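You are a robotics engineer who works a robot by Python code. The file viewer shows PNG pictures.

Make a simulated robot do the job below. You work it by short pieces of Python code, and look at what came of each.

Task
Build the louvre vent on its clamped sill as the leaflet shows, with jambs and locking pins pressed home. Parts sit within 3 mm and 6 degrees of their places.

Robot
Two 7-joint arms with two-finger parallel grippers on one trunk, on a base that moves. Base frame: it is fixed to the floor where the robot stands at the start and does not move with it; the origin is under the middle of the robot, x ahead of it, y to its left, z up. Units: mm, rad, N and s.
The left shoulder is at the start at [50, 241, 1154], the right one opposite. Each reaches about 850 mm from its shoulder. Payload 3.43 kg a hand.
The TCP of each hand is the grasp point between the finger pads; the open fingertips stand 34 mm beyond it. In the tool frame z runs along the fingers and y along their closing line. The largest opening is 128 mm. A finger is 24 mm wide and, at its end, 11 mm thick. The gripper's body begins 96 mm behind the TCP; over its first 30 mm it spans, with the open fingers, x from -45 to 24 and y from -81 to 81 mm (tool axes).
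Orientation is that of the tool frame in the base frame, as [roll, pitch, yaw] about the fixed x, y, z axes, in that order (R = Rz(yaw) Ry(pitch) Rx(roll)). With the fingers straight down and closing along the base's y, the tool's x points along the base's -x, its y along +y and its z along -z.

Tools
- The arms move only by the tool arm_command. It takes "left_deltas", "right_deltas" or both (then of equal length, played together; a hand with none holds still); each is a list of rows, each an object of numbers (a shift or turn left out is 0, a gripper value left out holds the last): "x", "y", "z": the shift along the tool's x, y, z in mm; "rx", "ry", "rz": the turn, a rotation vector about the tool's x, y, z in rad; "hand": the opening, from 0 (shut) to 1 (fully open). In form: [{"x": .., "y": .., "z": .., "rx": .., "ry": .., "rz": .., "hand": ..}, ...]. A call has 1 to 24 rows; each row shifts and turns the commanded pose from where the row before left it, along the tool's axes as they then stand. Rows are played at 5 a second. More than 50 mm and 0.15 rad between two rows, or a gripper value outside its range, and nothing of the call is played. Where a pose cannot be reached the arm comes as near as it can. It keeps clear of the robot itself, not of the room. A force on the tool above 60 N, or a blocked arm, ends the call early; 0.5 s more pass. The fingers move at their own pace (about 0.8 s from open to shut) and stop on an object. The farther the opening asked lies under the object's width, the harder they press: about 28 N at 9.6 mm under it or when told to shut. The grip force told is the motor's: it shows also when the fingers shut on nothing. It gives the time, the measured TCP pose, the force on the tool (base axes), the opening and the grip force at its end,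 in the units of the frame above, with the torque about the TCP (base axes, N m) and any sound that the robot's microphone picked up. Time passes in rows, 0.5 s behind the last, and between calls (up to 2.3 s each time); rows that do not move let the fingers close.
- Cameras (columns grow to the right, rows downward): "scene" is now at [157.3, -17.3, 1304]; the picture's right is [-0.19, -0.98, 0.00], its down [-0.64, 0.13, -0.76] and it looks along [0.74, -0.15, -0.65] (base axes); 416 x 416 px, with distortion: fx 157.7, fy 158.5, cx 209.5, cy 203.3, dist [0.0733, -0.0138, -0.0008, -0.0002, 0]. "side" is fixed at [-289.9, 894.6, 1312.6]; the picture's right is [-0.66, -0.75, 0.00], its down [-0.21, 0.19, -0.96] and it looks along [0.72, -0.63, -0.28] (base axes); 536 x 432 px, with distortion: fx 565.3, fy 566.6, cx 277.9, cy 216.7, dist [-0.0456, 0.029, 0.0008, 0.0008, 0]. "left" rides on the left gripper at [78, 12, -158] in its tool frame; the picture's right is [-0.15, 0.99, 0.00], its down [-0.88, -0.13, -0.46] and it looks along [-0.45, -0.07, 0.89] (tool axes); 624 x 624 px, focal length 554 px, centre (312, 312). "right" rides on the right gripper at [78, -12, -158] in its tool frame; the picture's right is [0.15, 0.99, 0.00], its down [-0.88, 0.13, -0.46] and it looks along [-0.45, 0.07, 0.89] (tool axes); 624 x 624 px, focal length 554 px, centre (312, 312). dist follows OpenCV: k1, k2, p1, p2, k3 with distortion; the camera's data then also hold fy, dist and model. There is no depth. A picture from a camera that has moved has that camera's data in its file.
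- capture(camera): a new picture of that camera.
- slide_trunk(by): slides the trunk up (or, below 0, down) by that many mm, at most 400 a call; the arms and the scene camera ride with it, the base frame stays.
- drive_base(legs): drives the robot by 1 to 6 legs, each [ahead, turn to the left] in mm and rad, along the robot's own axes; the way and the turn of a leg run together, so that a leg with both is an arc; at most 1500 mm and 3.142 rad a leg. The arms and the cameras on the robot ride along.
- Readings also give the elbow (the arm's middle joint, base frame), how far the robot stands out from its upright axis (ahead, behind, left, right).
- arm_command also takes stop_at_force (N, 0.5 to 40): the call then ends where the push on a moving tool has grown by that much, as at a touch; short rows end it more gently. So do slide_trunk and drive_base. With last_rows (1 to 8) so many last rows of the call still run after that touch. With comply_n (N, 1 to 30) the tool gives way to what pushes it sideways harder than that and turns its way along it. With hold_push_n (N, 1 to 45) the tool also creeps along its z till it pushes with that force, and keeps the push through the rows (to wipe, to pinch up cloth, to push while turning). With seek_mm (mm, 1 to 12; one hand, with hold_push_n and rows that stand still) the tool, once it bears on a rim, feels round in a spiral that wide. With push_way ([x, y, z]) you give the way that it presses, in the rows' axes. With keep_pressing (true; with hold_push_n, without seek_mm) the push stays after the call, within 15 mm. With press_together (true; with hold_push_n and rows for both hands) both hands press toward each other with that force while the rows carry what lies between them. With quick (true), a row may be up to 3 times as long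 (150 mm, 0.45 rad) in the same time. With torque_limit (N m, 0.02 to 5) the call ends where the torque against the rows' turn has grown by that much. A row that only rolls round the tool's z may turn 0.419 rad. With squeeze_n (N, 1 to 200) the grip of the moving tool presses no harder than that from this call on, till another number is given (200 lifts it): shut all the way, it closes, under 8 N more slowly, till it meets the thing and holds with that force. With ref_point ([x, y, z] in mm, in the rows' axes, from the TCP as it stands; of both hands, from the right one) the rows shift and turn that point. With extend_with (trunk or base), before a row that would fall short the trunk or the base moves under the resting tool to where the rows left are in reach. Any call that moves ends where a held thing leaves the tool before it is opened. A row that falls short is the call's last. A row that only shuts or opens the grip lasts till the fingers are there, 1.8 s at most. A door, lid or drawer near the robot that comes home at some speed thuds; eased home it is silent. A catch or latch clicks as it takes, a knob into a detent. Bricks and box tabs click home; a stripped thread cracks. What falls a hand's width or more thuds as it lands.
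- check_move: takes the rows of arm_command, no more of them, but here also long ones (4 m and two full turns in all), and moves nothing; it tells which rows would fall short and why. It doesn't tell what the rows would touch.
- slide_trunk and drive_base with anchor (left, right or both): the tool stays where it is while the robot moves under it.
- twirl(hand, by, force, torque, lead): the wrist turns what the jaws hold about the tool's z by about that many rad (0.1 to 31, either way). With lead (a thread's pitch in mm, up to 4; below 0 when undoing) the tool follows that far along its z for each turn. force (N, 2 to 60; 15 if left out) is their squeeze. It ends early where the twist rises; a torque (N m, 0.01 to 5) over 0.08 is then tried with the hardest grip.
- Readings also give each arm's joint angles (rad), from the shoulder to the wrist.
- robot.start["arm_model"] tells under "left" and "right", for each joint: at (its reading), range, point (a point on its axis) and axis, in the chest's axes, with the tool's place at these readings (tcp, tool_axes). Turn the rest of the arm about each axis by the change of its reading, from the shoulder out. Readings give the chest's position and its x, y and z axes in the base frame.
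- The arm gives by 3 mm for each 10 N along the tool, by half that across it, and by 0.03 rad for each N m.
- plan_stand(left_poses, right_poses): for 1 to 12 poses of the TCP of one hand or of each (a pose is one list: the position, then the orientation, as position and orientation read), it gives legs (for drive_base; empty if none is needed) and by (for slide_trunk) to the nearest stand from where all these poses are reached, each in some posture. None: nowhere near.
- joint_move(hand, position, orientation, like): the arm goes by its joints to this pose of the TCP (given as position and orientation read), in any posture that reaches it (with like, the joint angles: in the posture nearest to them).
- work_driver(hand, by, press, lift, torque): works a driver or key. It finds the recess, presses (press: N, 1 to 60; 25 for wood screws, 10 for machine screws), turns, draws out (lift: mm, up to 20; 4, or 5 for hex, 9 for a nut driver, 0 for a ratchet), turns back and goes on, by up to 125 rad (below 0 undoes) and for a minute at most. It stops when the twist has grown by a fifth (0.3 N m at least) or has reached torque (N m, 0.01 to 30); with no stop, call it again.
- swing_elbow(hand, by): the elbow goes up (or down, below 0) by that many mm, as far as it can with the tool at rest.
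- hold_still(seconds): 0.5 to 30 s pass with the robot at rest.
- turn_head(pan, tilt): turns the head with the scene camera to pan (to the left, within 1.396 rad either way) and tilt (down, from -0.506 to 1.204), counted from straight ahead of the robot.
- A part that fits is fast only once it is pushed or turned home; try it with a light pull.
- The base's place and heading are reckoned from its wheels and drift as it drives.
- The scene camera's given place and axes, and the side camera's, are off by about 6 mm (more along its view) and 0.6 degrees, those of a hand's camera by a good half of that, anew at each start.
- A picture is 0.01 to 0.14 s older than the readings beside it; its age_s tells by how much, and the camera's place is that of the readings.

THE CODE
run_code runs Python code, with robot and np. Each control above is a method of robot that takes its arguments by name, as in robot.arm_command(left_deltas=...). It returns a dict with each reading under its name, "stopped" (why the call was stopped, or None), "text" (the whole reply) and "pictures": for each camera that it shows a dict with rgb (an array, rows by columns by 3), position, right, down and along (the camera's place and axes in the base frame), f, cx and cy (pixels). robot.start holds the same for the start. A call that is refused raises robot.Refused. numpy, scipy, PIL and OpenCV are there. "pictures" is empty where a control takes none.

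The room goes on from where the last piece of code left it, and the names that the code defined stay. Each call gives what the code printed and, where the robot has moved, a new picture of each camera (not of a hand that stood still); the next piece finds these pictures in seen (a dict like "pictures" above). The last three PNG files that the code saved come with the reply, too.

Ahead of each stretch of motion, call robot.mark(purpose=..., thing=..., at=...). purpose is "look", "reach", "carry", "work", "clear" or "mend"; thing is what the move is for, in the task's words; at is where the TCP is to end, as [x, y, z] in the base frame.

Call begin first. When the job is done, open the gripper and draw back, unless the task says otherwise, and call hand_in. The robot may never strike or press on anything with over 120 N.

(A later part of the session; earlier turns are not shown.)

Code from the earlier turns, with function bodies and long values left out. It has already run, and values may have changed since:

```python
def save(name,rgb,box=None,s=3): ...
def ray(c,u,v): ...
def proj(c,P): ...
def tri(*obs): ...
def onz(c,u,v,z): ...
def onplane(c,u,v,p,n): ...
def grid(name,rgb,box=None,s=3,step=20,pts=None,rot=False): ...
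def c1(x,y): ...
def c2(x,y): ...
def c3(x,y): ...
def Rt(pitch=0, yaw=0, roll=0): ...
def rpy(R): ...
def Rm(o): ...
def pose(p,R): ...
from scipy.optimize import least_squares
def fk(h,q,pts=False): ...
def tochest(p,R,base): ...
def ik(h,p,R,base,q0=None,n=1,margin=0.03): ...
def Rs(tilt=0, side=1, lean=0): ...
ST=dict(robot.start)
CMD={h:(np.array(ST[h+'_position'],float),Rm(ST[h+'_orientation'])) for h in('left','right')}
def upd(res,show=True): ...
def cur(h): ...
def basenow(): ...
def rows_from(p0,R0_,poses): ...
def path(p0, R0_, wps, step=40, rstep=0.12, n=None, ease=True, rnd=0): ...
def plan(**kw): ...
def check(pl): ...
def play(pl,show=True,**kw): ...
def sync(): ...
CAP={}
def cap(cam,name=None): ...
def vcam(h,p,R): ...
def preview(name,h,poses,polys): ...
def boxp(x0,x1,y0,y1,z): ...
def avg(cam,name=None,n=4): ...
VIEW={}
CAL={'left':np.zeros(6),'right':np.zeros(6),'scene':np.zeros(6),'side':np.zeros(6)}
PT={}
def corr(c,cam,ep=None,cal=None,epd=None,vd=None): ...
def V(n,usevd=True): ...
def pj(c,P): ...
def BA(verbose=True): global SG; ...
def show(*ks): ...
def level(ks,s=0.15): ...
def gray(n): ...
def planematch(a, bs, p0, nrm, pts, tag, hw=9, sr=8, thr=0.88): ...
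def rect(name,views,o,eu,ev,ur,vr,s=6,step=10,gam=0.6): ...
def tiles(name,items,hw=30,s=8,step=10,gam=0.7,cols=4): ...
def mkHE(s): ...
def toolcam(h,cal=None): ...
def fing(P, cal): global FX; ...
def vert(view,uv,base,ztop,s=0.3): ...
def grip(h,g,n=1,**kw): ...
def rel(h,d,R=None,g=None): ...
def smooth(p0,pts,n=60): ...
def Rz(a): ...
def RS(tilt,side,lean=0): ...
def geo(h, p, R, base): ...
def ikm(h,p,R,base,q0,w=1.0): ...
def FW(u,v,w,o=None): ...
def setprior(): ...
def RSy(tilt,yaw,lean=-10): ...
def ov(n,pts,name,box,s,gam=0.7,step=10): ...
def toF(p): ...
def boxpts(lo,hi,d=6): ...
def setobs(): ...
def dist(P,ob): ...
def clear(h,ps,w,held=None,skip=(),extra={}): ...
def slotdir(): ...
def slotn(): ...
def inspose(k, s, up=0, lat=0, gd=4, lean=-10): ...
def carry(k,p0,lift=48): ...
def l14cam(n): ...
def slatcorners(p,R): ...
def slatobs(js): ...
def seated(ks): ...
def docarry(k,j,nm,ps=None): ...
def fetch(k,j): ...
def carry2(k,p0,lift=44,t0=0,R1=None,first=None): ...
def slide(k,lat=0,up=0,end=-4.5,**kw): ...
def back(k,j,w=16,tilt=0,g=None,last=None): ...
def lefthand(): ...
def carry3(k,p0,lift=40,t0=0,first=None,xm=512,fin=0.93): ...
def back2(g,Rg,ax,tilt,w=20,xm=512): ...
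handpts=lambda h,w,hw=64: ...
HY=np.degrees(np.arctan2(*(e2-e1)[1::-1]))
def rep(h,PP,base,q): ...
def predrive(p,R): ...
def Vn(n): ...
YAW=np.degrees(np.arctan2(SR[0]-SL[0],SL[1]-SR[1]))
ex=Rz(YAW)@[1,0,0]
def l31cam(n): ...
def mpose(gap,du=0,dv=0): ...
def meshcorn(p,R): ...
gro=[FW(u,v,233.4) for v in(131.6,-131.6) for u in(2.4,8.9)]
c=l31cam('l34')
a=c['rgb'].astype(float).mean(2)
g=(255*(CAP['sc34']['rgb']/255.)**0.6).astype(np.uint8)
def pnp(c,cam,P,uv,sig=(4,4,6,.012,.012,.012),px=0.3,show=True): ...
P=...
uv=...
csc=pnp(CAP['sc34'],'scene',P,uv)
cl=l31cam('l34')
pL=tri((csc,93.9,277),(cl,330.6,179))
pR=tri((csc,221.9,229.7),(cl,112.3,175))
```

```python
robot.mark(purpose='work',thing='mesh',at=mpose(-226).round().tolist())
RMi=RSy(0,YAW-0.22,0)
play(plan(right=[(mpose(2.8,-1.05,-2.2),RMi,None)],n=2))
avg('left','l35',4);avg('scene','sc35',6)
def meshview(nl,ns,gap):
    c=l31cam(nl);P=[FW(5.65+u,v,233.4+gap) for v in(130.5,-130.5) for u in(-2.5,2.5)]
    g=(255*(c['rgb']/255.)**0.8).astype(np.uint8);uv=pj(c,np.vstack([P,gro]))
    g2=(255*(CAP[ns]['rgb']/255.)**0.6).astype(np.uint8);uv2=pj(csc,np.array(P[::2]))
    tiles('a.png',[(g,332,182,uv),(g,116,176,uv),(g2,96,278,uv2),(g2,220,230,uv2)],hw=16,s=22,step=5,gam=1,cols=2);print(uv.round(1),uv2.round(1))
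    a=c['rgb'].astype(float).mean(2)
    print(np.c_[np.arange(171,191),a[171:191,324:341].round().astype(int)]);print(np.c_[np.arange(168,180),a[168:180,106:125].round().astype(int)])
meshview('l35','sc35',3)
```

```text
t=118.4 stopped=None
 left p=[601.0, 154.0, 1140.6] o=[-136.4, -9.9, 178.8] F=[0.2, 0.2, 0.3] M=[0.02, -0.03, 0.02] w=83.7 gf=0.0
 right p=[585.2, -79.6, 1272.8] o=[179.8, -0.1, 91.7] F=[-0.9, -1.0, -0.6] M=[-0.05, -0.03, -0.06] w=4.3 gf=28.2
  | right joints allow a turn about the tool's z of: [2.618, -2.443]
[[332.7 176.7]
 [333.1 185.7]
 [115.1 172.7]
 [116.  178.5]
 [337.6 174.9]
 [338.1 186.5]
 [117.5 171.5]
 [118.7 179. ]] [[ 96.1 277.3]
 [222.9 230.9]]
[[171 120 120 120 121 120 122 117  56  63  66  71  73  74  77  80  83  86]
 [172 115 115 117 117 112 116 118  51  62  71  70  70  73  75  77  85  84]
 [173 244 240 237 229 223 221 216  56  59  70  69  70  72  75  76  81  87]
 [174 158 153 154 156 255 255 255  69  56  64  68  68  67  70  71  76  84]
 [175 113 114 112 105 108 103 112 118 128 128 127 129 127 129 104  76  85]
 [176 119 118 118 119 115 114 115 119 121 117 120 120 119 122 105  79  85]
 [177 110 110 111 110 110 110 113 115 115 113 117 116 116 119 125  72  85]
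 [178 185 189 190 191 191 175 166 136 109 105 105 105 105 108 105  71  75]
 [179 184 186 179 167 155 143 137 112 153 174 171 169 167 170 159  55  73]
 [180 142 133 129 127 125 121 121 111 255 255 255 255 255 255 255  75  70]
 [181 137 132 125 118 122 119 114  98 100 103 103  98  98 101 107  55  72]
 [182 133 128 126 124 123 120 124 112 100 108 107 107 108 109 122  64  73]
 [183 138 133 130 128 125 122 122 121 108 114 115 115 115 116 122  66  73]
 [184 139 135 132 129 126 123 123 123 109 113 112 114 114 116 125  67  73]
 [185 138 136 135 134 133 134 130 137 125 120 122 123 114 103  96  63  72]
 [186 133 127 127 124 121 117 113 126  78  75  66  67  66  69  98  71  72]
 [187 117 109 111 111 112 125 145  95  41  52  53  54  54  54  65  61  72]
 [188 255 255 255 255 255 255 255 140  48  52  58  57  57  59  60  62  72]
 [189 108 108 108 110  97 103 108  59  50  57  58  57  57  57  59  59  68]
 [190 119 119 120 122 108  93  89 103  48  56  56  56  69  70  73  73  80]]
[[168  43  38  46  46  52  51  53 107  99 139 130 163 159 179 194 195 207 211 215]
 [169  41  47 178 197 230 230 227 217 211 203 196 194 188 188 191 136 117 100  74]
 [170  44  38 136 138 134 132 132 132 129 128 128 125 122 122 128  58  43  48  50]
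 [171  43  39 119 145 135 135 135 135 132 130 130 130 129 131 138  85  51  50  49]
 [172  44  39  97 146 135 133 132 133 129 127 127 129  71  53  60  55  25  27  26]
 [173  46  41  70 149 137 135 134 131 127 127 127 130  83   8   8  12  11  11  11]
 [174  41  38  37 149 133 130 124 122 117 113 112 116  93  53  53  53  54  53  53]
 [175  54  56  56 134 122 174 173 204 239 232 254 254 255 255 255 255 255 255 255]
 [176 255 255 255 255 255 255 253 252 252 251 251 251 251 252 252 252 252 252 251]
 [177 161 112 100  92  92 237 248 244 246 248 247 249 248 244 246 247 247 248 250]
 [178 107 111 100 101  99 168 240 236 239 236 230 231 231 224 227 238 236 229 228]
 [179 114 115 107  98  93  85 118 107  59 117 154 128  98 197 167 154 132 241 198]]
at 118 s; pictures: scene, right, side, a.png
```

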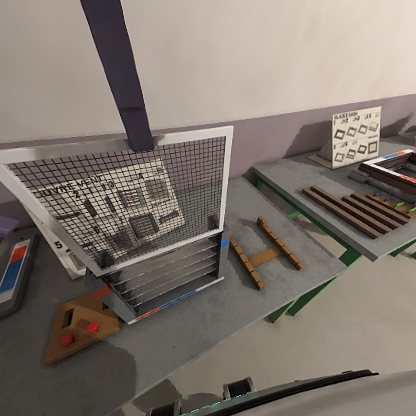

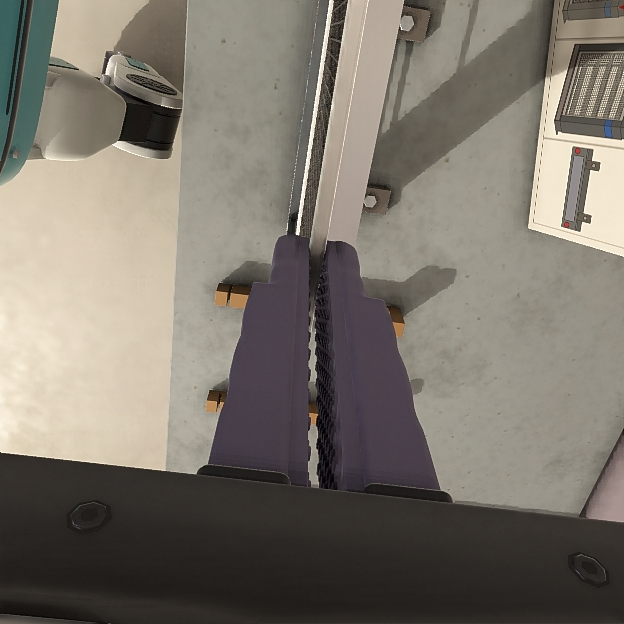

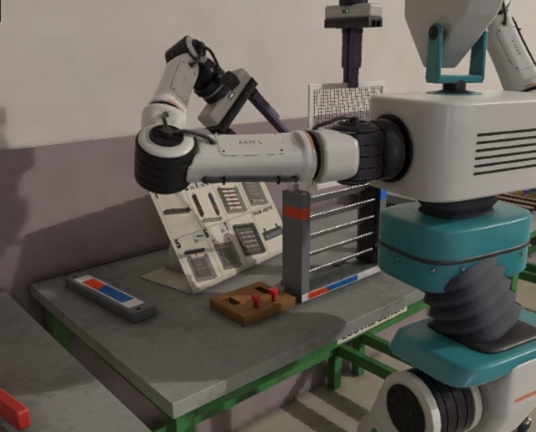

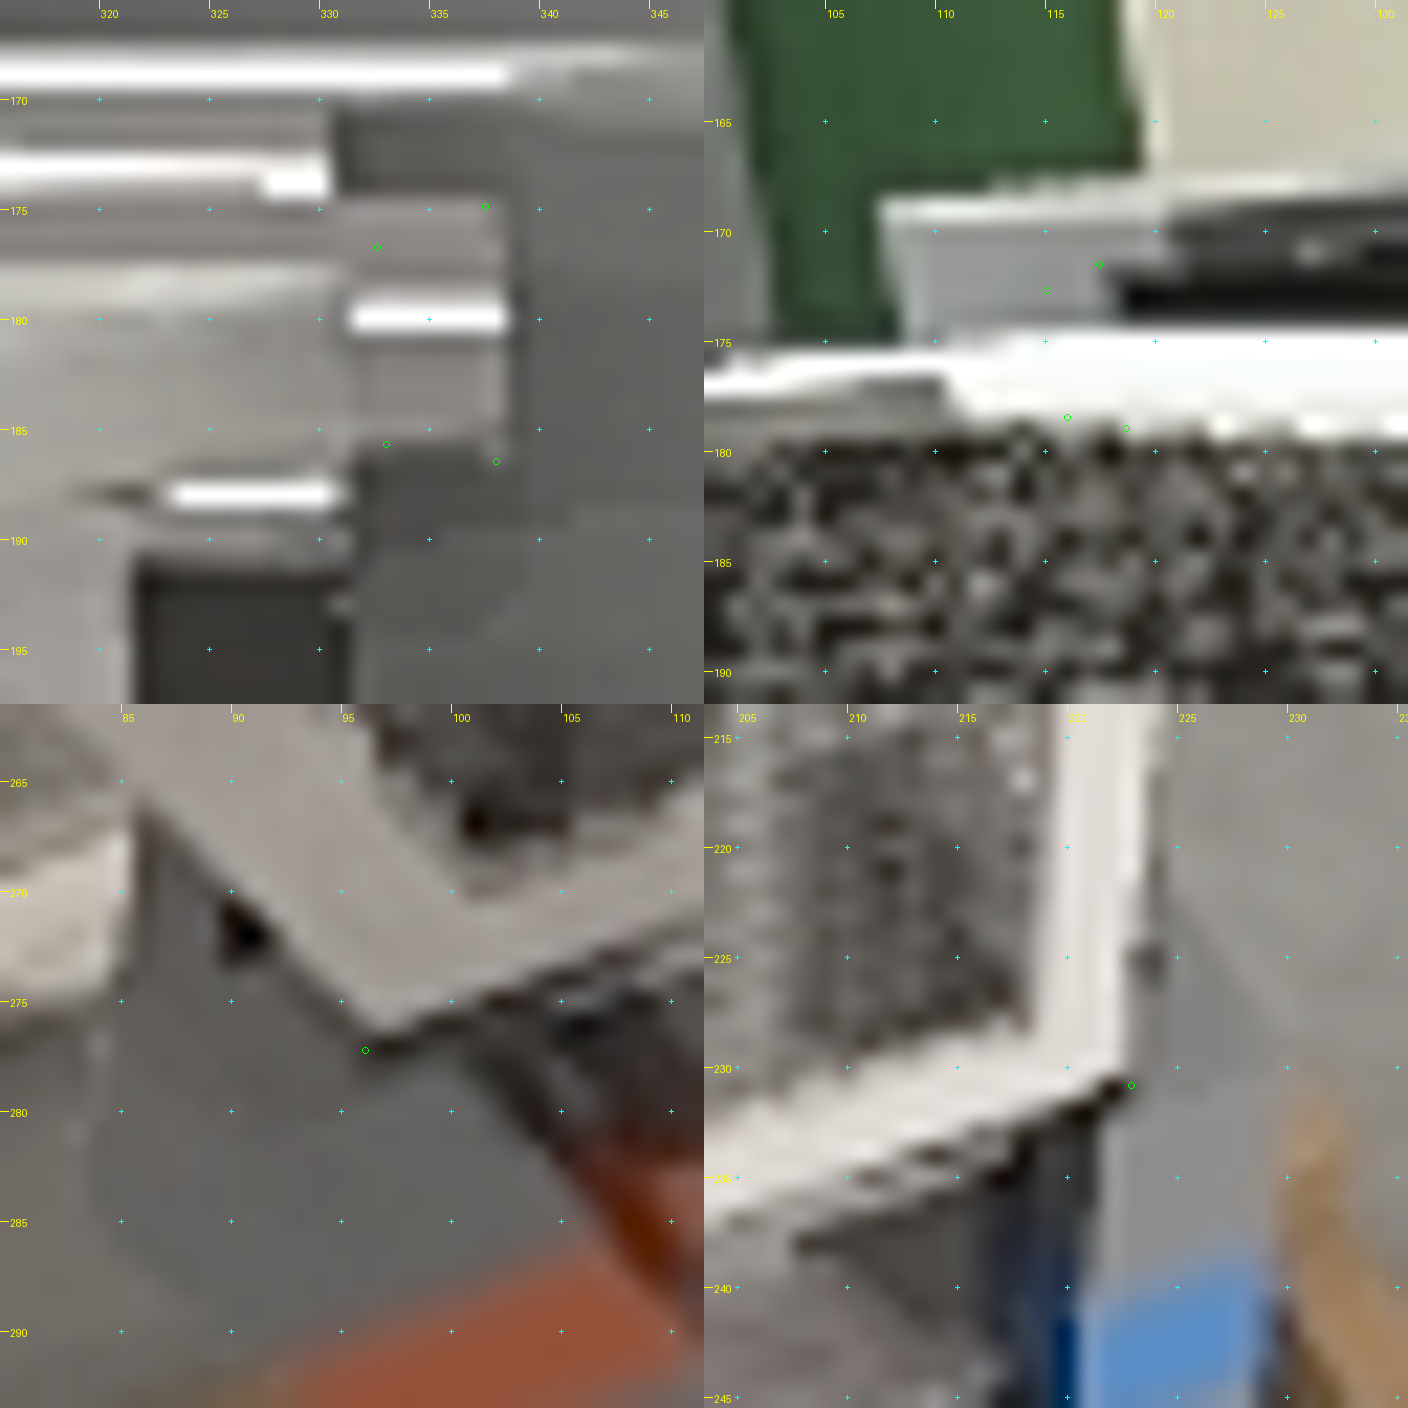

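```python
RMi=RSy(0,YAW-0.55,0)
play(plan(right=[(mpose(1.8,-1.9,-2.2),RMi,None)],n=2))
avg('left','l36',4);avg('scene','sc36',6);meshview('l36','sc36',2)
```

```text
t=118.9 stopped=None
 left p=[601.0, 154.2, 1140.6] o=[-136.4, -9.9, 178.8] F=[0.1, -0.3, -0.4] M=[0.04, 0.06, 0.05] w=83.7 gf=0.1
 right p=[583.7, -79.5, 1272.1] o=[179.9, -0.1, 91.1] F=[-0.1, 0.4, -1.8] M=[-0.01, 0.0, -0.02] w=4.3 gf=27.8
  | right joints allow a turn about the tool's z of: [2.618, -2.443]
[[333.8 176.6]
 [334.2 185.5]
 [116.1 172.6]
 [117.1 178.4]
 [337.6 174.9]
 [338.1 186.5]
 [117.5 171.5]
 [118.7 179. ]] [[ 96.4 277.5]
 [222.9 231.1]]
[[171 116 116 118 118 118 124  89  53  59  61  65  67  69  74  74  79  82]
 [172 113 111 111 111 113 121 103  53  64  66  72  73  73  77  79  81  85]
 [173 252 249 246 243 242 245 208  62  60  66  72  71  73  77  81  82  83]
 [174 160 157 158 153 155 163 138  55  61  62  63  67  67  70  76  78  82]
 [175 113 114 113 114 114 114 121 127 132 133 132 130 131 134 101  76  81]
 [176 121 121 120 120 121 119 121 121 123 122 121 121 121 124  97  72  81]
 [177 115 114 116 116 118 116 117 119 119 118 117 118 117 122 109  73  80]
 [178 159 152 151 150 146 132 136 119 121 113 108 106 108 112 100  68  77]
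 [179 194 189 185 182 172 147 143 121  90 191 185 177 175 178 163  61  68]
 [180 151 152 144 150 136 128 125 115 105 255 255 255 255 255 255  72  72]
 [181 136 135 133 133 128 124 114 105  91  89 102 101  96 100 106  53  73]
 [182 128 133 128 124 122 120 120 108 102  91 109 107 107 109 106  66  75]
 [183 134 133 129 130 126 124 123 111 106  96 115 112 113 116 111  68  73]
 [184 135 135 132 130 126 125 123 114 106  98 116 114 115 116 112  68  74]
 [185 136 137 136 136 137 135 134 135 117 105 122 112 104 102 103  70  75]
 [186 138 138 136 129 125 122 124 123 116  94  69  71  75  79  97  69  73]
 [187 127 117 113 111 106 106 109 112 111  51  52  56  56  57  65  64  69]
 [188 123 147 186 255 255 255 255 103  48  51  55  55  55  56  61  64  67]
 [189 113 111 110 114  90  89  97  49  47  59  58  59  59  60  61  63  64]
 [190 123 122 126 122 101 105  93  82  52  53  57  57  57  59  60  76  78]]
[[168  47  40  47  54  52  53 103  97 142 149 184 182 214 203 222 217 224 228 232]
 [169  44  49 177 228 223 220 213 204 202 200 197 191 187 183 194 126 106  77  62]
 [170  46  41 134 137 130 129 129 127 123 121 121 119 119 117 128  42  33  39  44]
 [171  38  34 112 137 132 131 129 126 116 120 117 114 105 107 113  62  48  40  43]
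 [172  44  54 100 126 123 120 118 192 179 242 230 252 251 250 220 210 207 148 148]
 [173 208 252 254 254 254 254 253 253 252 252 251 252 252 251 252 252 252 252 253]
 [174 233 209 188 166  95 103 252 251 251 251 251 251 251 250 251 251 251 251 251]
 [175 107 104  96  98  91  98 216 202 220 215 218 225 232 237 237 240 239 241 243]
 [176 132 129 124 118 117  86 198 164 156 215 222 216 194 228 251 251 226 227 251]
 [177  33  31  41  60  71  57  89  93  65  60  67  69  47  46  56  68  53 134 126]
 [178  27  59  78 107  93  61  78  98  82  55  36  52  47  85  70  53  45  49  29]
 [179  89  56  71 107  72  74  21  61  94 103  41  49  49  27  74  51  44  85  31]]
at 119 s; pictures: scene, side, a.png
```

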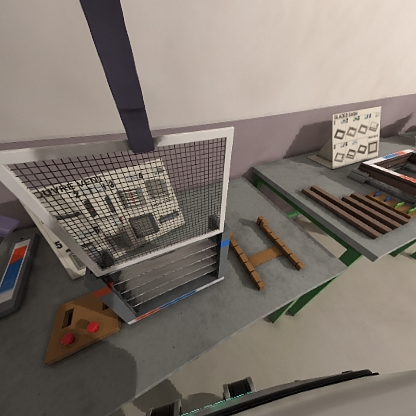

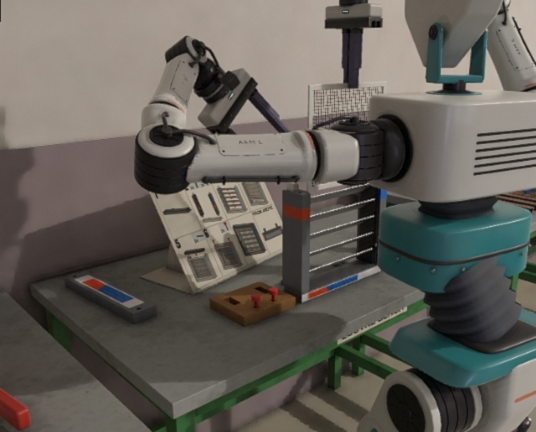

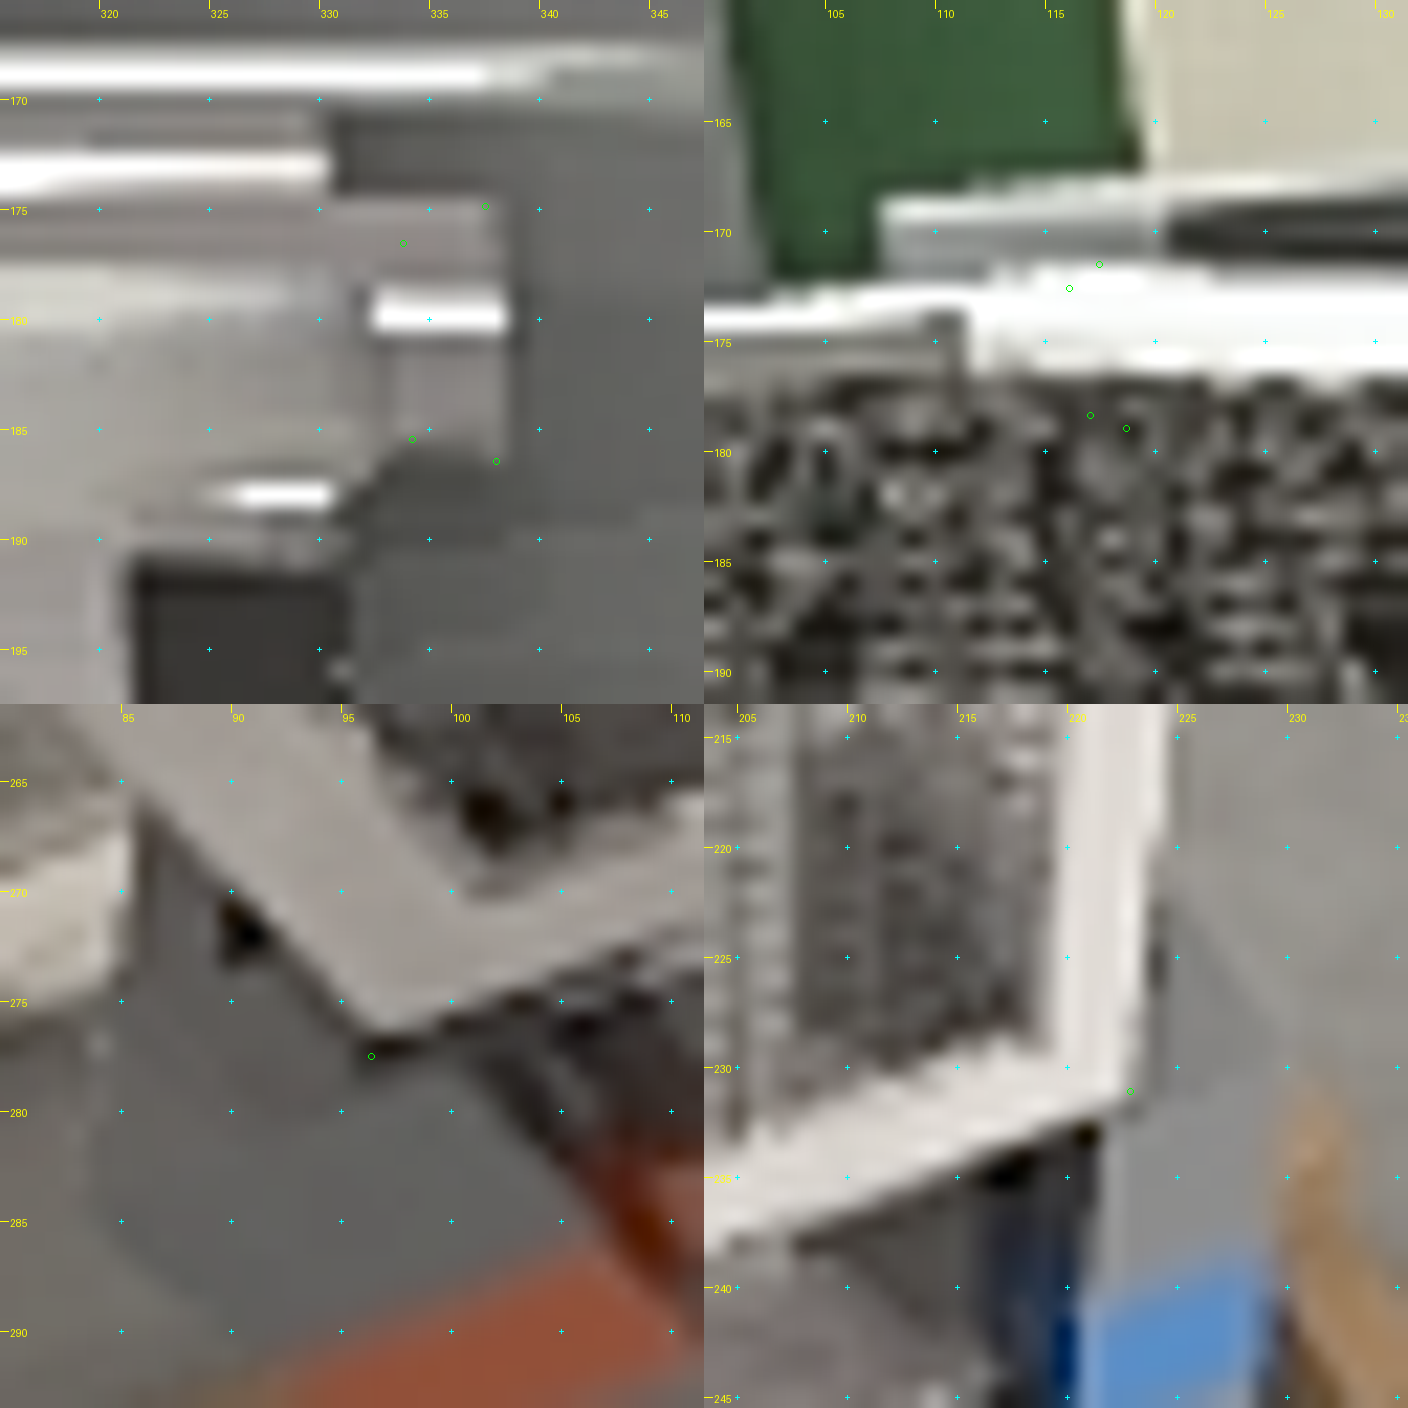

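```python
RMi=RSy(0,YAW-0.40,0)
ps=path(*CMD['right'],[(mpose(1.0,-2.15,-2.1),RMi,None),(mpose(-9,-2.15,-2.1),RMi,None)],step=1.4,ease=False)
res=play({'right':ps},stop_at_force=3.5)
avg('left','l37',4);avg('scene','sc37',6);meshview('l37','sc37',0)
```

```text
t=120.8 stopped=None
 left p=[601.0, 154.1, 1140.6] o=[-136.4, -9.9, 178.8] F=[0.1, -0.7, 0.3] M=[-0.03, -0.03, 0.0] w=83.7 gf=0.0
 right p=[582.1, -79.4, 1261.5] o=[179.9, 0.0, 91.2] F=[0.5, 0.6, -1.8] M=[0.0, -0.01, 0.0] w=4.3 gf=27.7
  | right joints allow a turn about the tool's z of: [2.618, -2.443]
[[336.2 176.2]
 [336.6 185.1]
 [118.2 172.4]
 [119.1 178.1]
 [337.6 174.9]
 [338.1 186.5]
 [117.5 171.5]
 [118.7 179. ]] [[ 96.9 278. ]
 [222.8 231.7]]
[[171 122 123 122 123 122 125 115  51  57  62  65  67  71  74  78  83  87]
 [172 120 119 122 120 118 123 103  46  59  62  64  65  67  70  71  73  75]
 [173 236 232 226 217 215 220 199  52  56  62  64  66  67  70  74  76  77]
 [174 155 150 151 252 252 252 253  64  47  52  56  57  58  62  66  70  77]
 [175 102 103  97 101  96  96 106 112 124 126 126 126 124 128 103  68  76]
 [176 202 207 209 210 193 183 188 183 163 160 158 156 159 159 140  69  74]
 [177 184 185 186 186 183 182 182 174 172 170 169 162 161 149 112  63  74]
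 [178 176 181 182 183 175 167 155 152 138 124 102  91  77  76  56  59  64]
 [179 174 166 156 152 146 143 130 114 111 103  95  87  76  59  58  64  65]
 [180 134 132 123 122 123 126 124 115 101  91  86  81  76  64  57  65  69]
 [181 132 126 117 118 116 116 115 106 101  93  89  83  76  58  56  65  68]
 [182 130 126 122 120 117 120 124 112 104  96  91  84  78  60  56  66  67]
 [183 133 129 126 123 122 121 122 121 107  99  92  84  79  61  58  65  67]
 [184 134 130 127 125 121 118 120 121 105 100  94  87  78  64  84  65  68]
 [185 134 131 129 132 132 133 134 136 112  95  78  74  70  67  67  57  65]
 [186 139 133 130 134 129 121 117 114 114 105  95  86  81  67  92  58  64]
 [187 131 132 128 135 124 120 110  66  44  46  50  52  55  55  59  60  65]
 [188  85  98  84  87  84  84  87  54  42  47  53  54  56  56  59  60  62]
 [189 112 111 110 112  90  82  82  61  48  50  52  54  55  56  57  59  60]
 [190 119 117 117 116 112  88  82  64  48  48  51  68  67  69  71  72  73]]
[[168  46  40  48  46  53  51  52 104 100 138 130 164 189 180 192 203 207 214 218]
 [169  43  49 172 193 227 228 224 216 210 203 198 194 186 182 192 132 108  93  69]
 [170  45  39 126 130 125 124 124 121 118 117 118 114 114 112 122  36  18  21  21]
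 [171  38  35 105 132 126 126 127 120 117 114 114 111 109 106 113  67  53  54  55]
 [172  41  46  82 121 118 118 117 114 188 185 179 220 249 248 252 252 252 252 251]
 [173 186 222 251 250 252 252 251 251 251 251 250 247 201 192 162 108 228 247 247]
 [174 232 224 210 178 158 101 100 102 102 104 112 112 105 106 101  95 165 208 210]
 [175 111 110 108 110 106 112 120 122 124 129 136 142 134 134 124 118 144 181 174]
 [176 126 128 130 125 121 124 118 108 102  97  39  36  38  29  55  28  48  49  82]
 [177 103  67  45  37  59  35  41  33  77  31  51  76  33  61  28  89  60  68  75]
 [178  55  27  19  27  56  52  32  29  37  70  53  74  56  75  59 101  59  45  69]
 [179  60  53  18  90  53  73  73  77  39  81 103  98  95  37  83 101  63  61  63]]
at 121 s; pictures: scene, right, side, a.png
```

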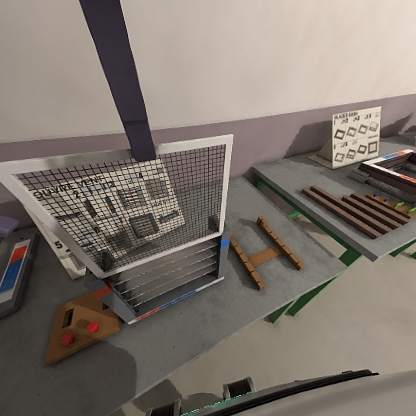

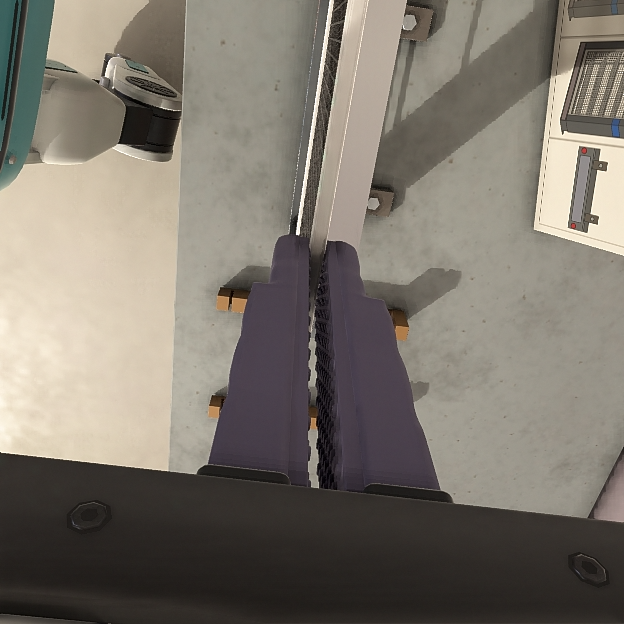

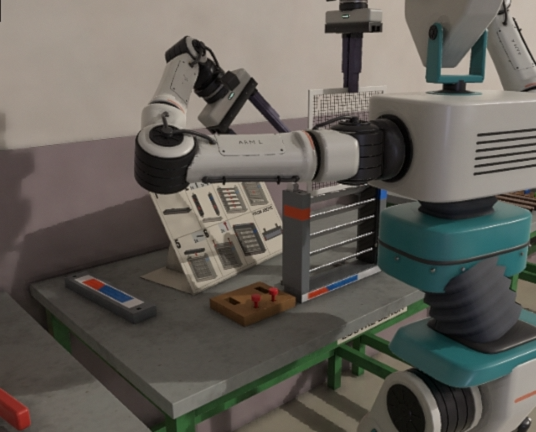

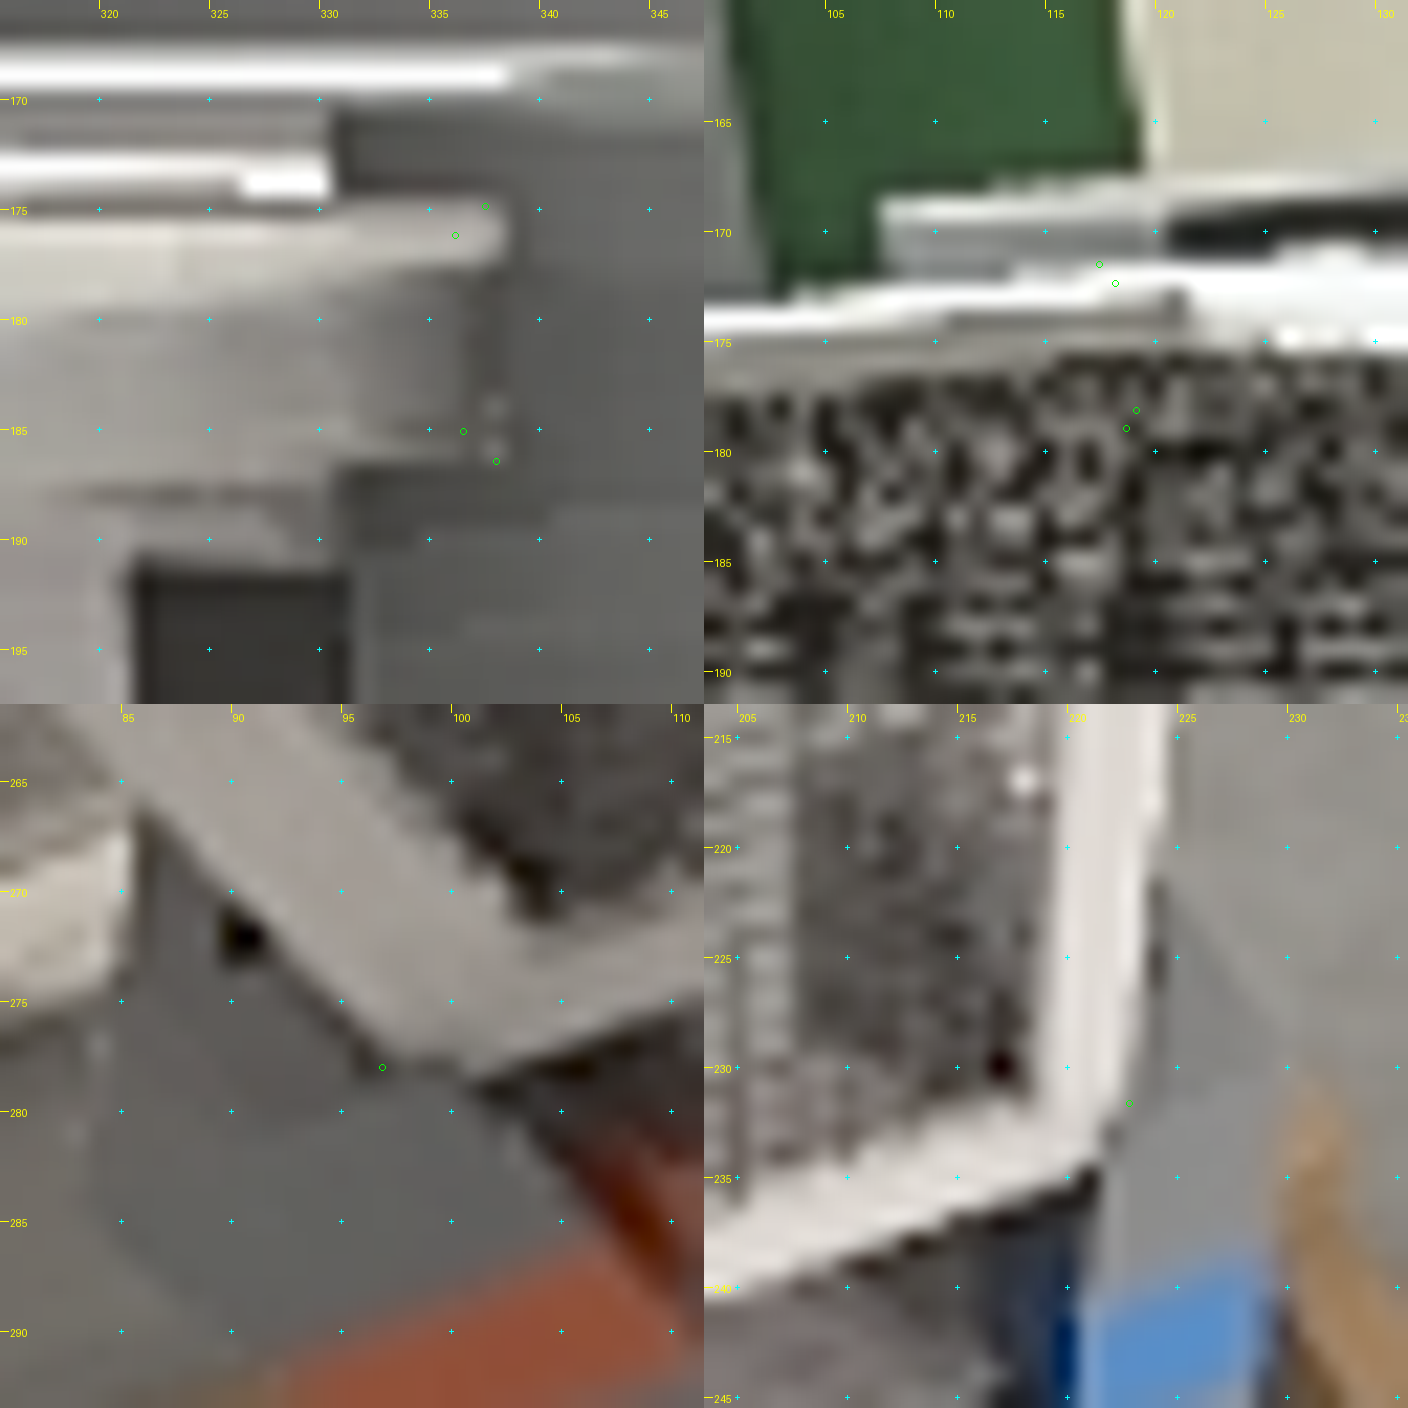

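```python
RMe=RSy(-0.45,YAW-0.1,-0.5)
ps=path(*CMD['right'],[(mpose(-60,-1.0,-1.0),RSy(-0.25,YAW-0.25,-0.3),None),(mpose(-130,0,-0.2),RMe,None),(mpose(-226.5,0,0),RMe,None)],step=9.5,ease=False)
print(len(ps));res=play({'right':ps},stop_at_force=7);print(CMD['right'][0])
avg('left','l38',3);avg('scene','sc38',3)
grid('a.png',CAP['l38']['rgb'],(80,120,380,260),5.5,step=10)
```

```text
23
t=129.9 stopped=None
 left p=[601.0, 154.1, 1140.6] o=[-136.4, -9.9, 178.8] F=[0.1, -0.2, 0.4] M=[0.03, 0.0, 0.02] w=83.7 gf=0.1
 right p=[584.6, -77.7, 1043.5] o=[-179.5, 0.5, 91.4] F=[-0.6, 0.4, -1.9] M=[0.1, -0.03, 0.05] w=4.3 gf=28.1
  | right joints allow a turn about the tool's z of: [2.443, -2.793]
[ 584.12620618  -75.75770038 1044.96798423]
at 130 s; pictures: scene, right, side, a.png
```

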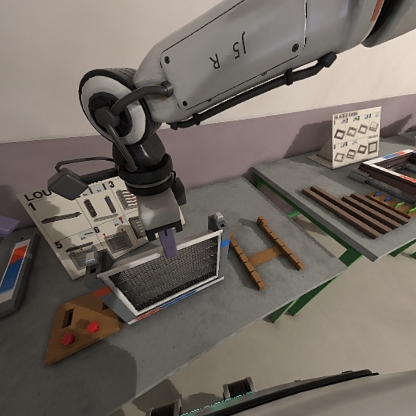

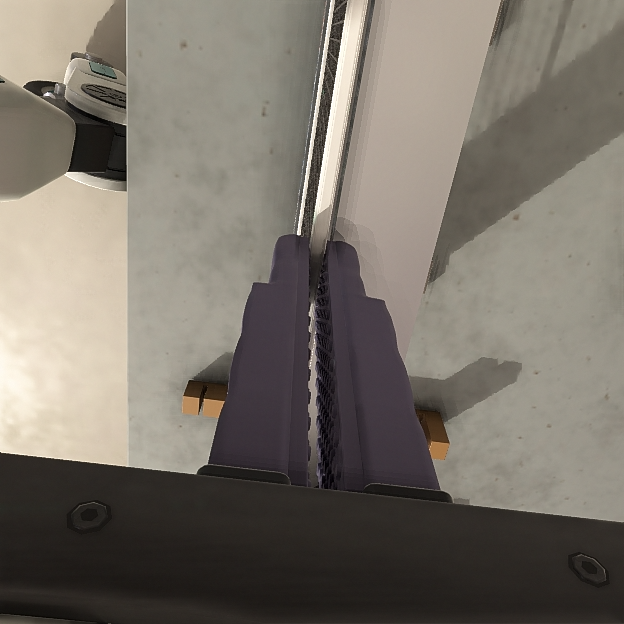

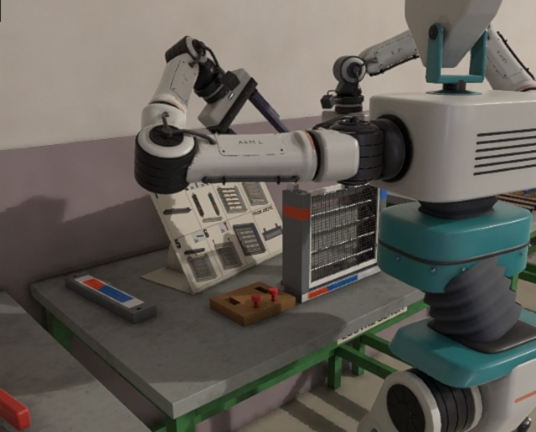

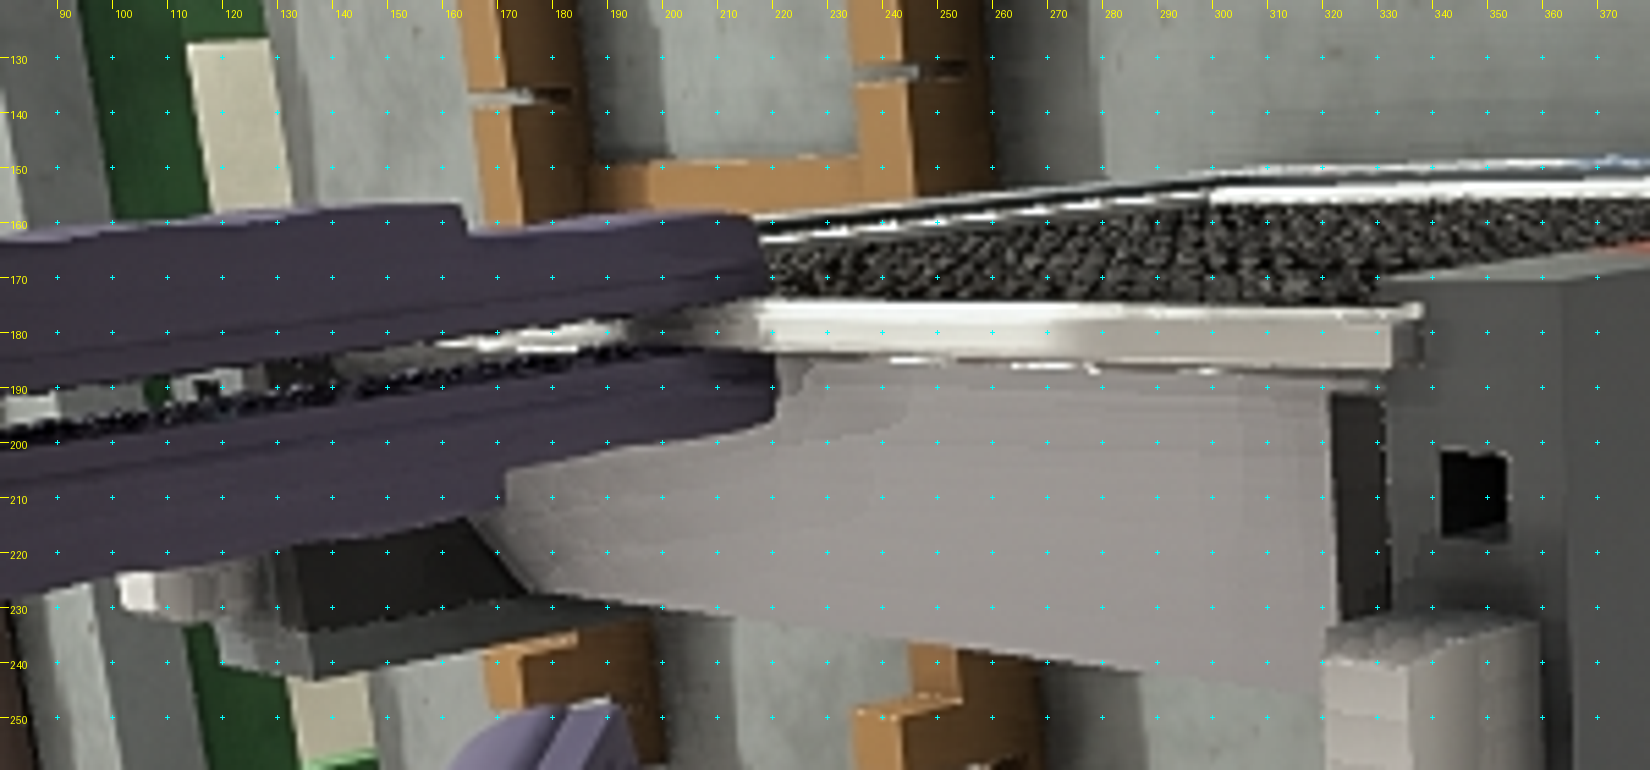

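```python
robot.mark(purpose='clear',thing='mesh',at=[540,-410,1150])
upd(robot.arm_command(right_deltas=[{'hand':12/128},{'hand':16/128}]))
avg('left','l39',3);grid('a.png',CAP['l39']['rgb'],(80,120,380,260),5.5,step=10)
Rh=Rt(18,HY)
p0=CMD['right'][0];p1=p0+[0,0,45]
pr=[(p,RSy(0,YAW,0),24/128) for p in smooth(p1,[p1+[0,0,50],[555,-250,1150],[540,-410,1150]],30)]
pl=plan(right=[(p1,RSy(0,YAW,0),20/128)]+pr,left=[([660,290,1095],Rt(2,8,-18),90/128),([742,385,1020],Rh,90/128)],step=36)
check(pl);clear('right',pl['right'],24,skip=('mesh',));clear('left',pl['left'],90,skip=('mesh',));print(len(pl['left']))
```

```text
t=130.9 stopped=None
 left p=[601.0, 154.1, 1140.6] o=[-136.4, -9.9, 178.8] F=[-0.3, -0.5, 0.1] M=[0.03, -0.02, 0.0] w=83.7 gf=0.1
 right p=[584.8, -77.8, 1043.9] o=[-179.5, 0.5, 91.4] F=[0.2, 1.4, 0.3] M=[0.02, 0.01, 0.05] w=16.1 gf=0.1
  | right joints allow a turn about the tool's z of: [2.443, -2.793]
every row is in reach
{}
{}
13
at 131 s; pictures: scene, right, side, a.png
```

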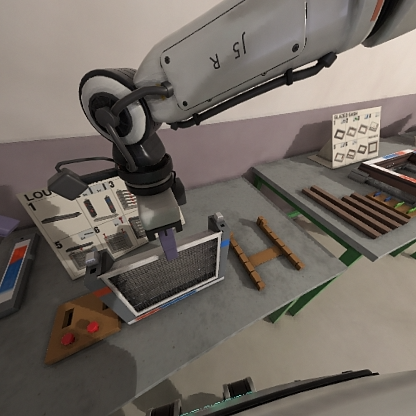

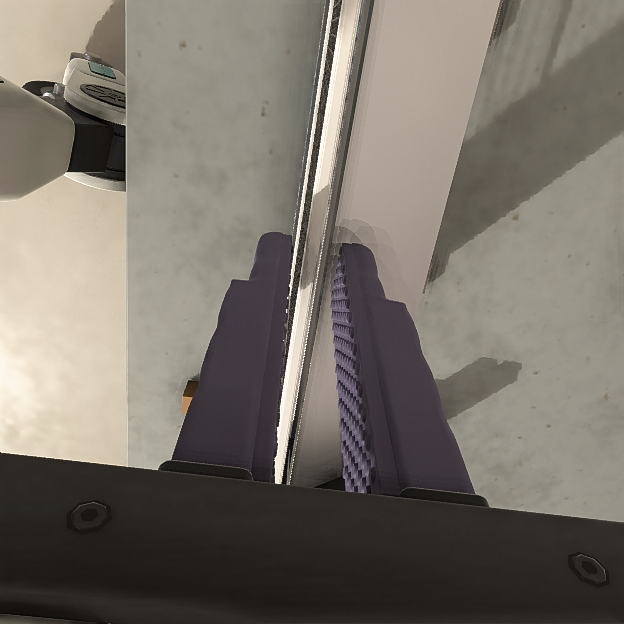

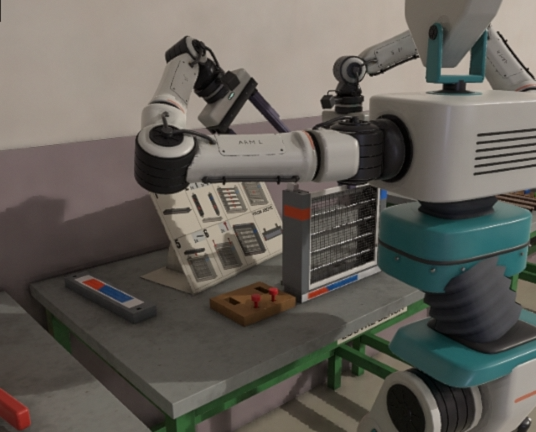

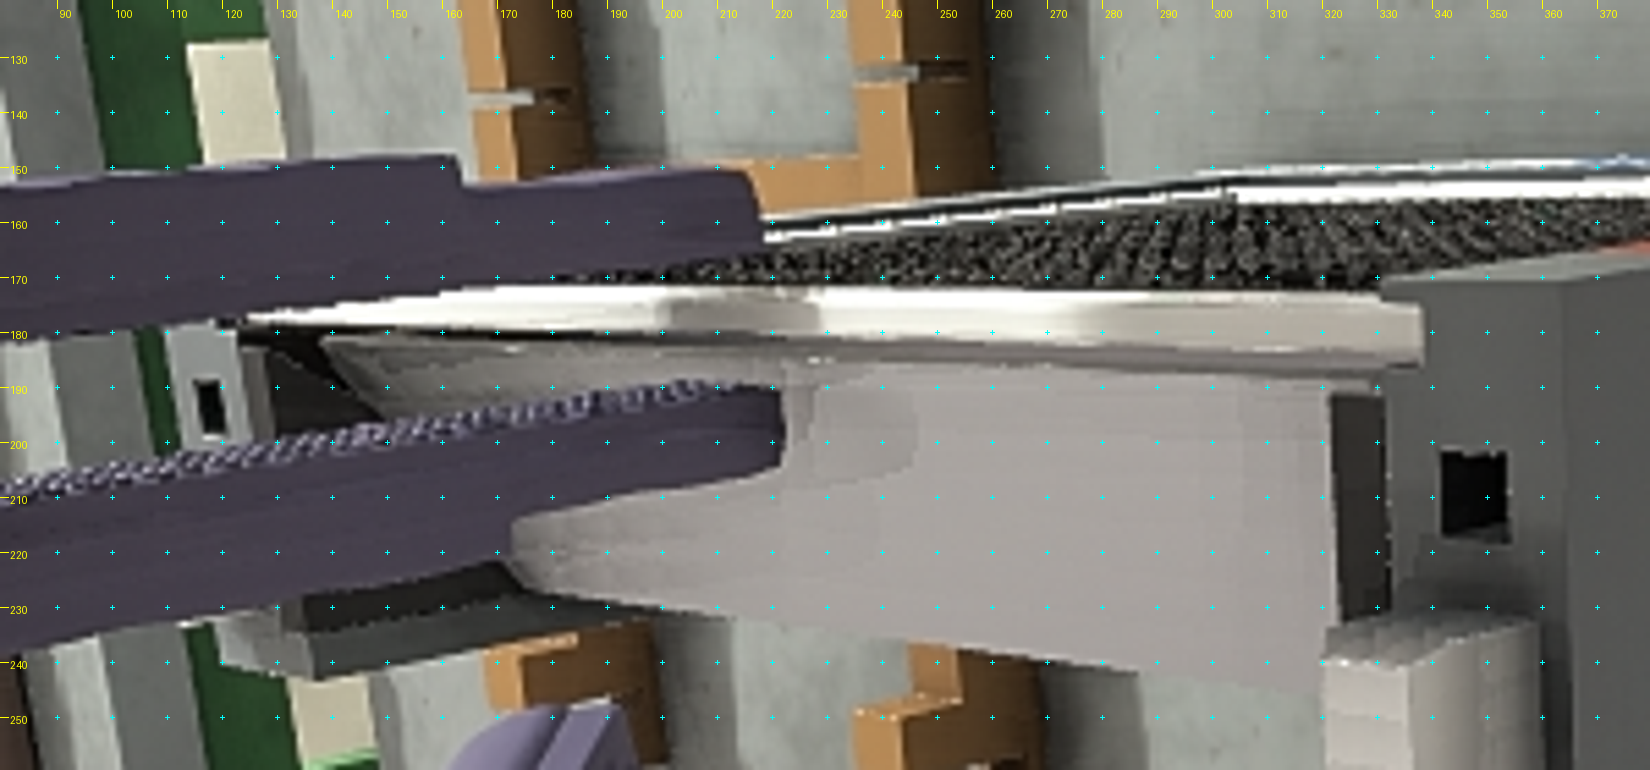

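```python
robot.mark(purpose='reach',thing='head',at=[886,406,800])
play(pl);print(ST['left_joint angles'],ST['left_elbow']);avg('left','l40',3);VIEW['l40']=('left',3)
avg('right','r40',2);VIEW['r40']=('right',3)
grid('a.png',(255*(CAP['l40']['rgb']/255.)**0.7).astype(np.uint8),(220,0,440,480),3.5,step=10)
```

```text
t=134.0 stopped=None
 left p=[742.2, 385.3, 1018.4] o=[-179.9, 17.9, -172.5] F=[0.5, -0.1, 0.1] M=[-0.01, -0.01, -0.02] w=89.6 gf=0.0
 right p=[540.4, -412.6, 1146.0] o=[179.9, 0.1, 91.4] F=[-0.4, 1.2, -0.1] M=[-0.04, -0.03, 0.02] w=24.2 gf=0.1
  | left joints allow a turn about the tool's z of: [0.349, -5.411]
  | right joints allow a turn about the tool's z of: [4.189, -1.92]
[1.407, 1.557, -1.124, 1.84, -1.672, 1.583, -2.548] [406.6, 495.8, 1159.7]
at 134 s; pictures: scene, right, left, side, a.png
```

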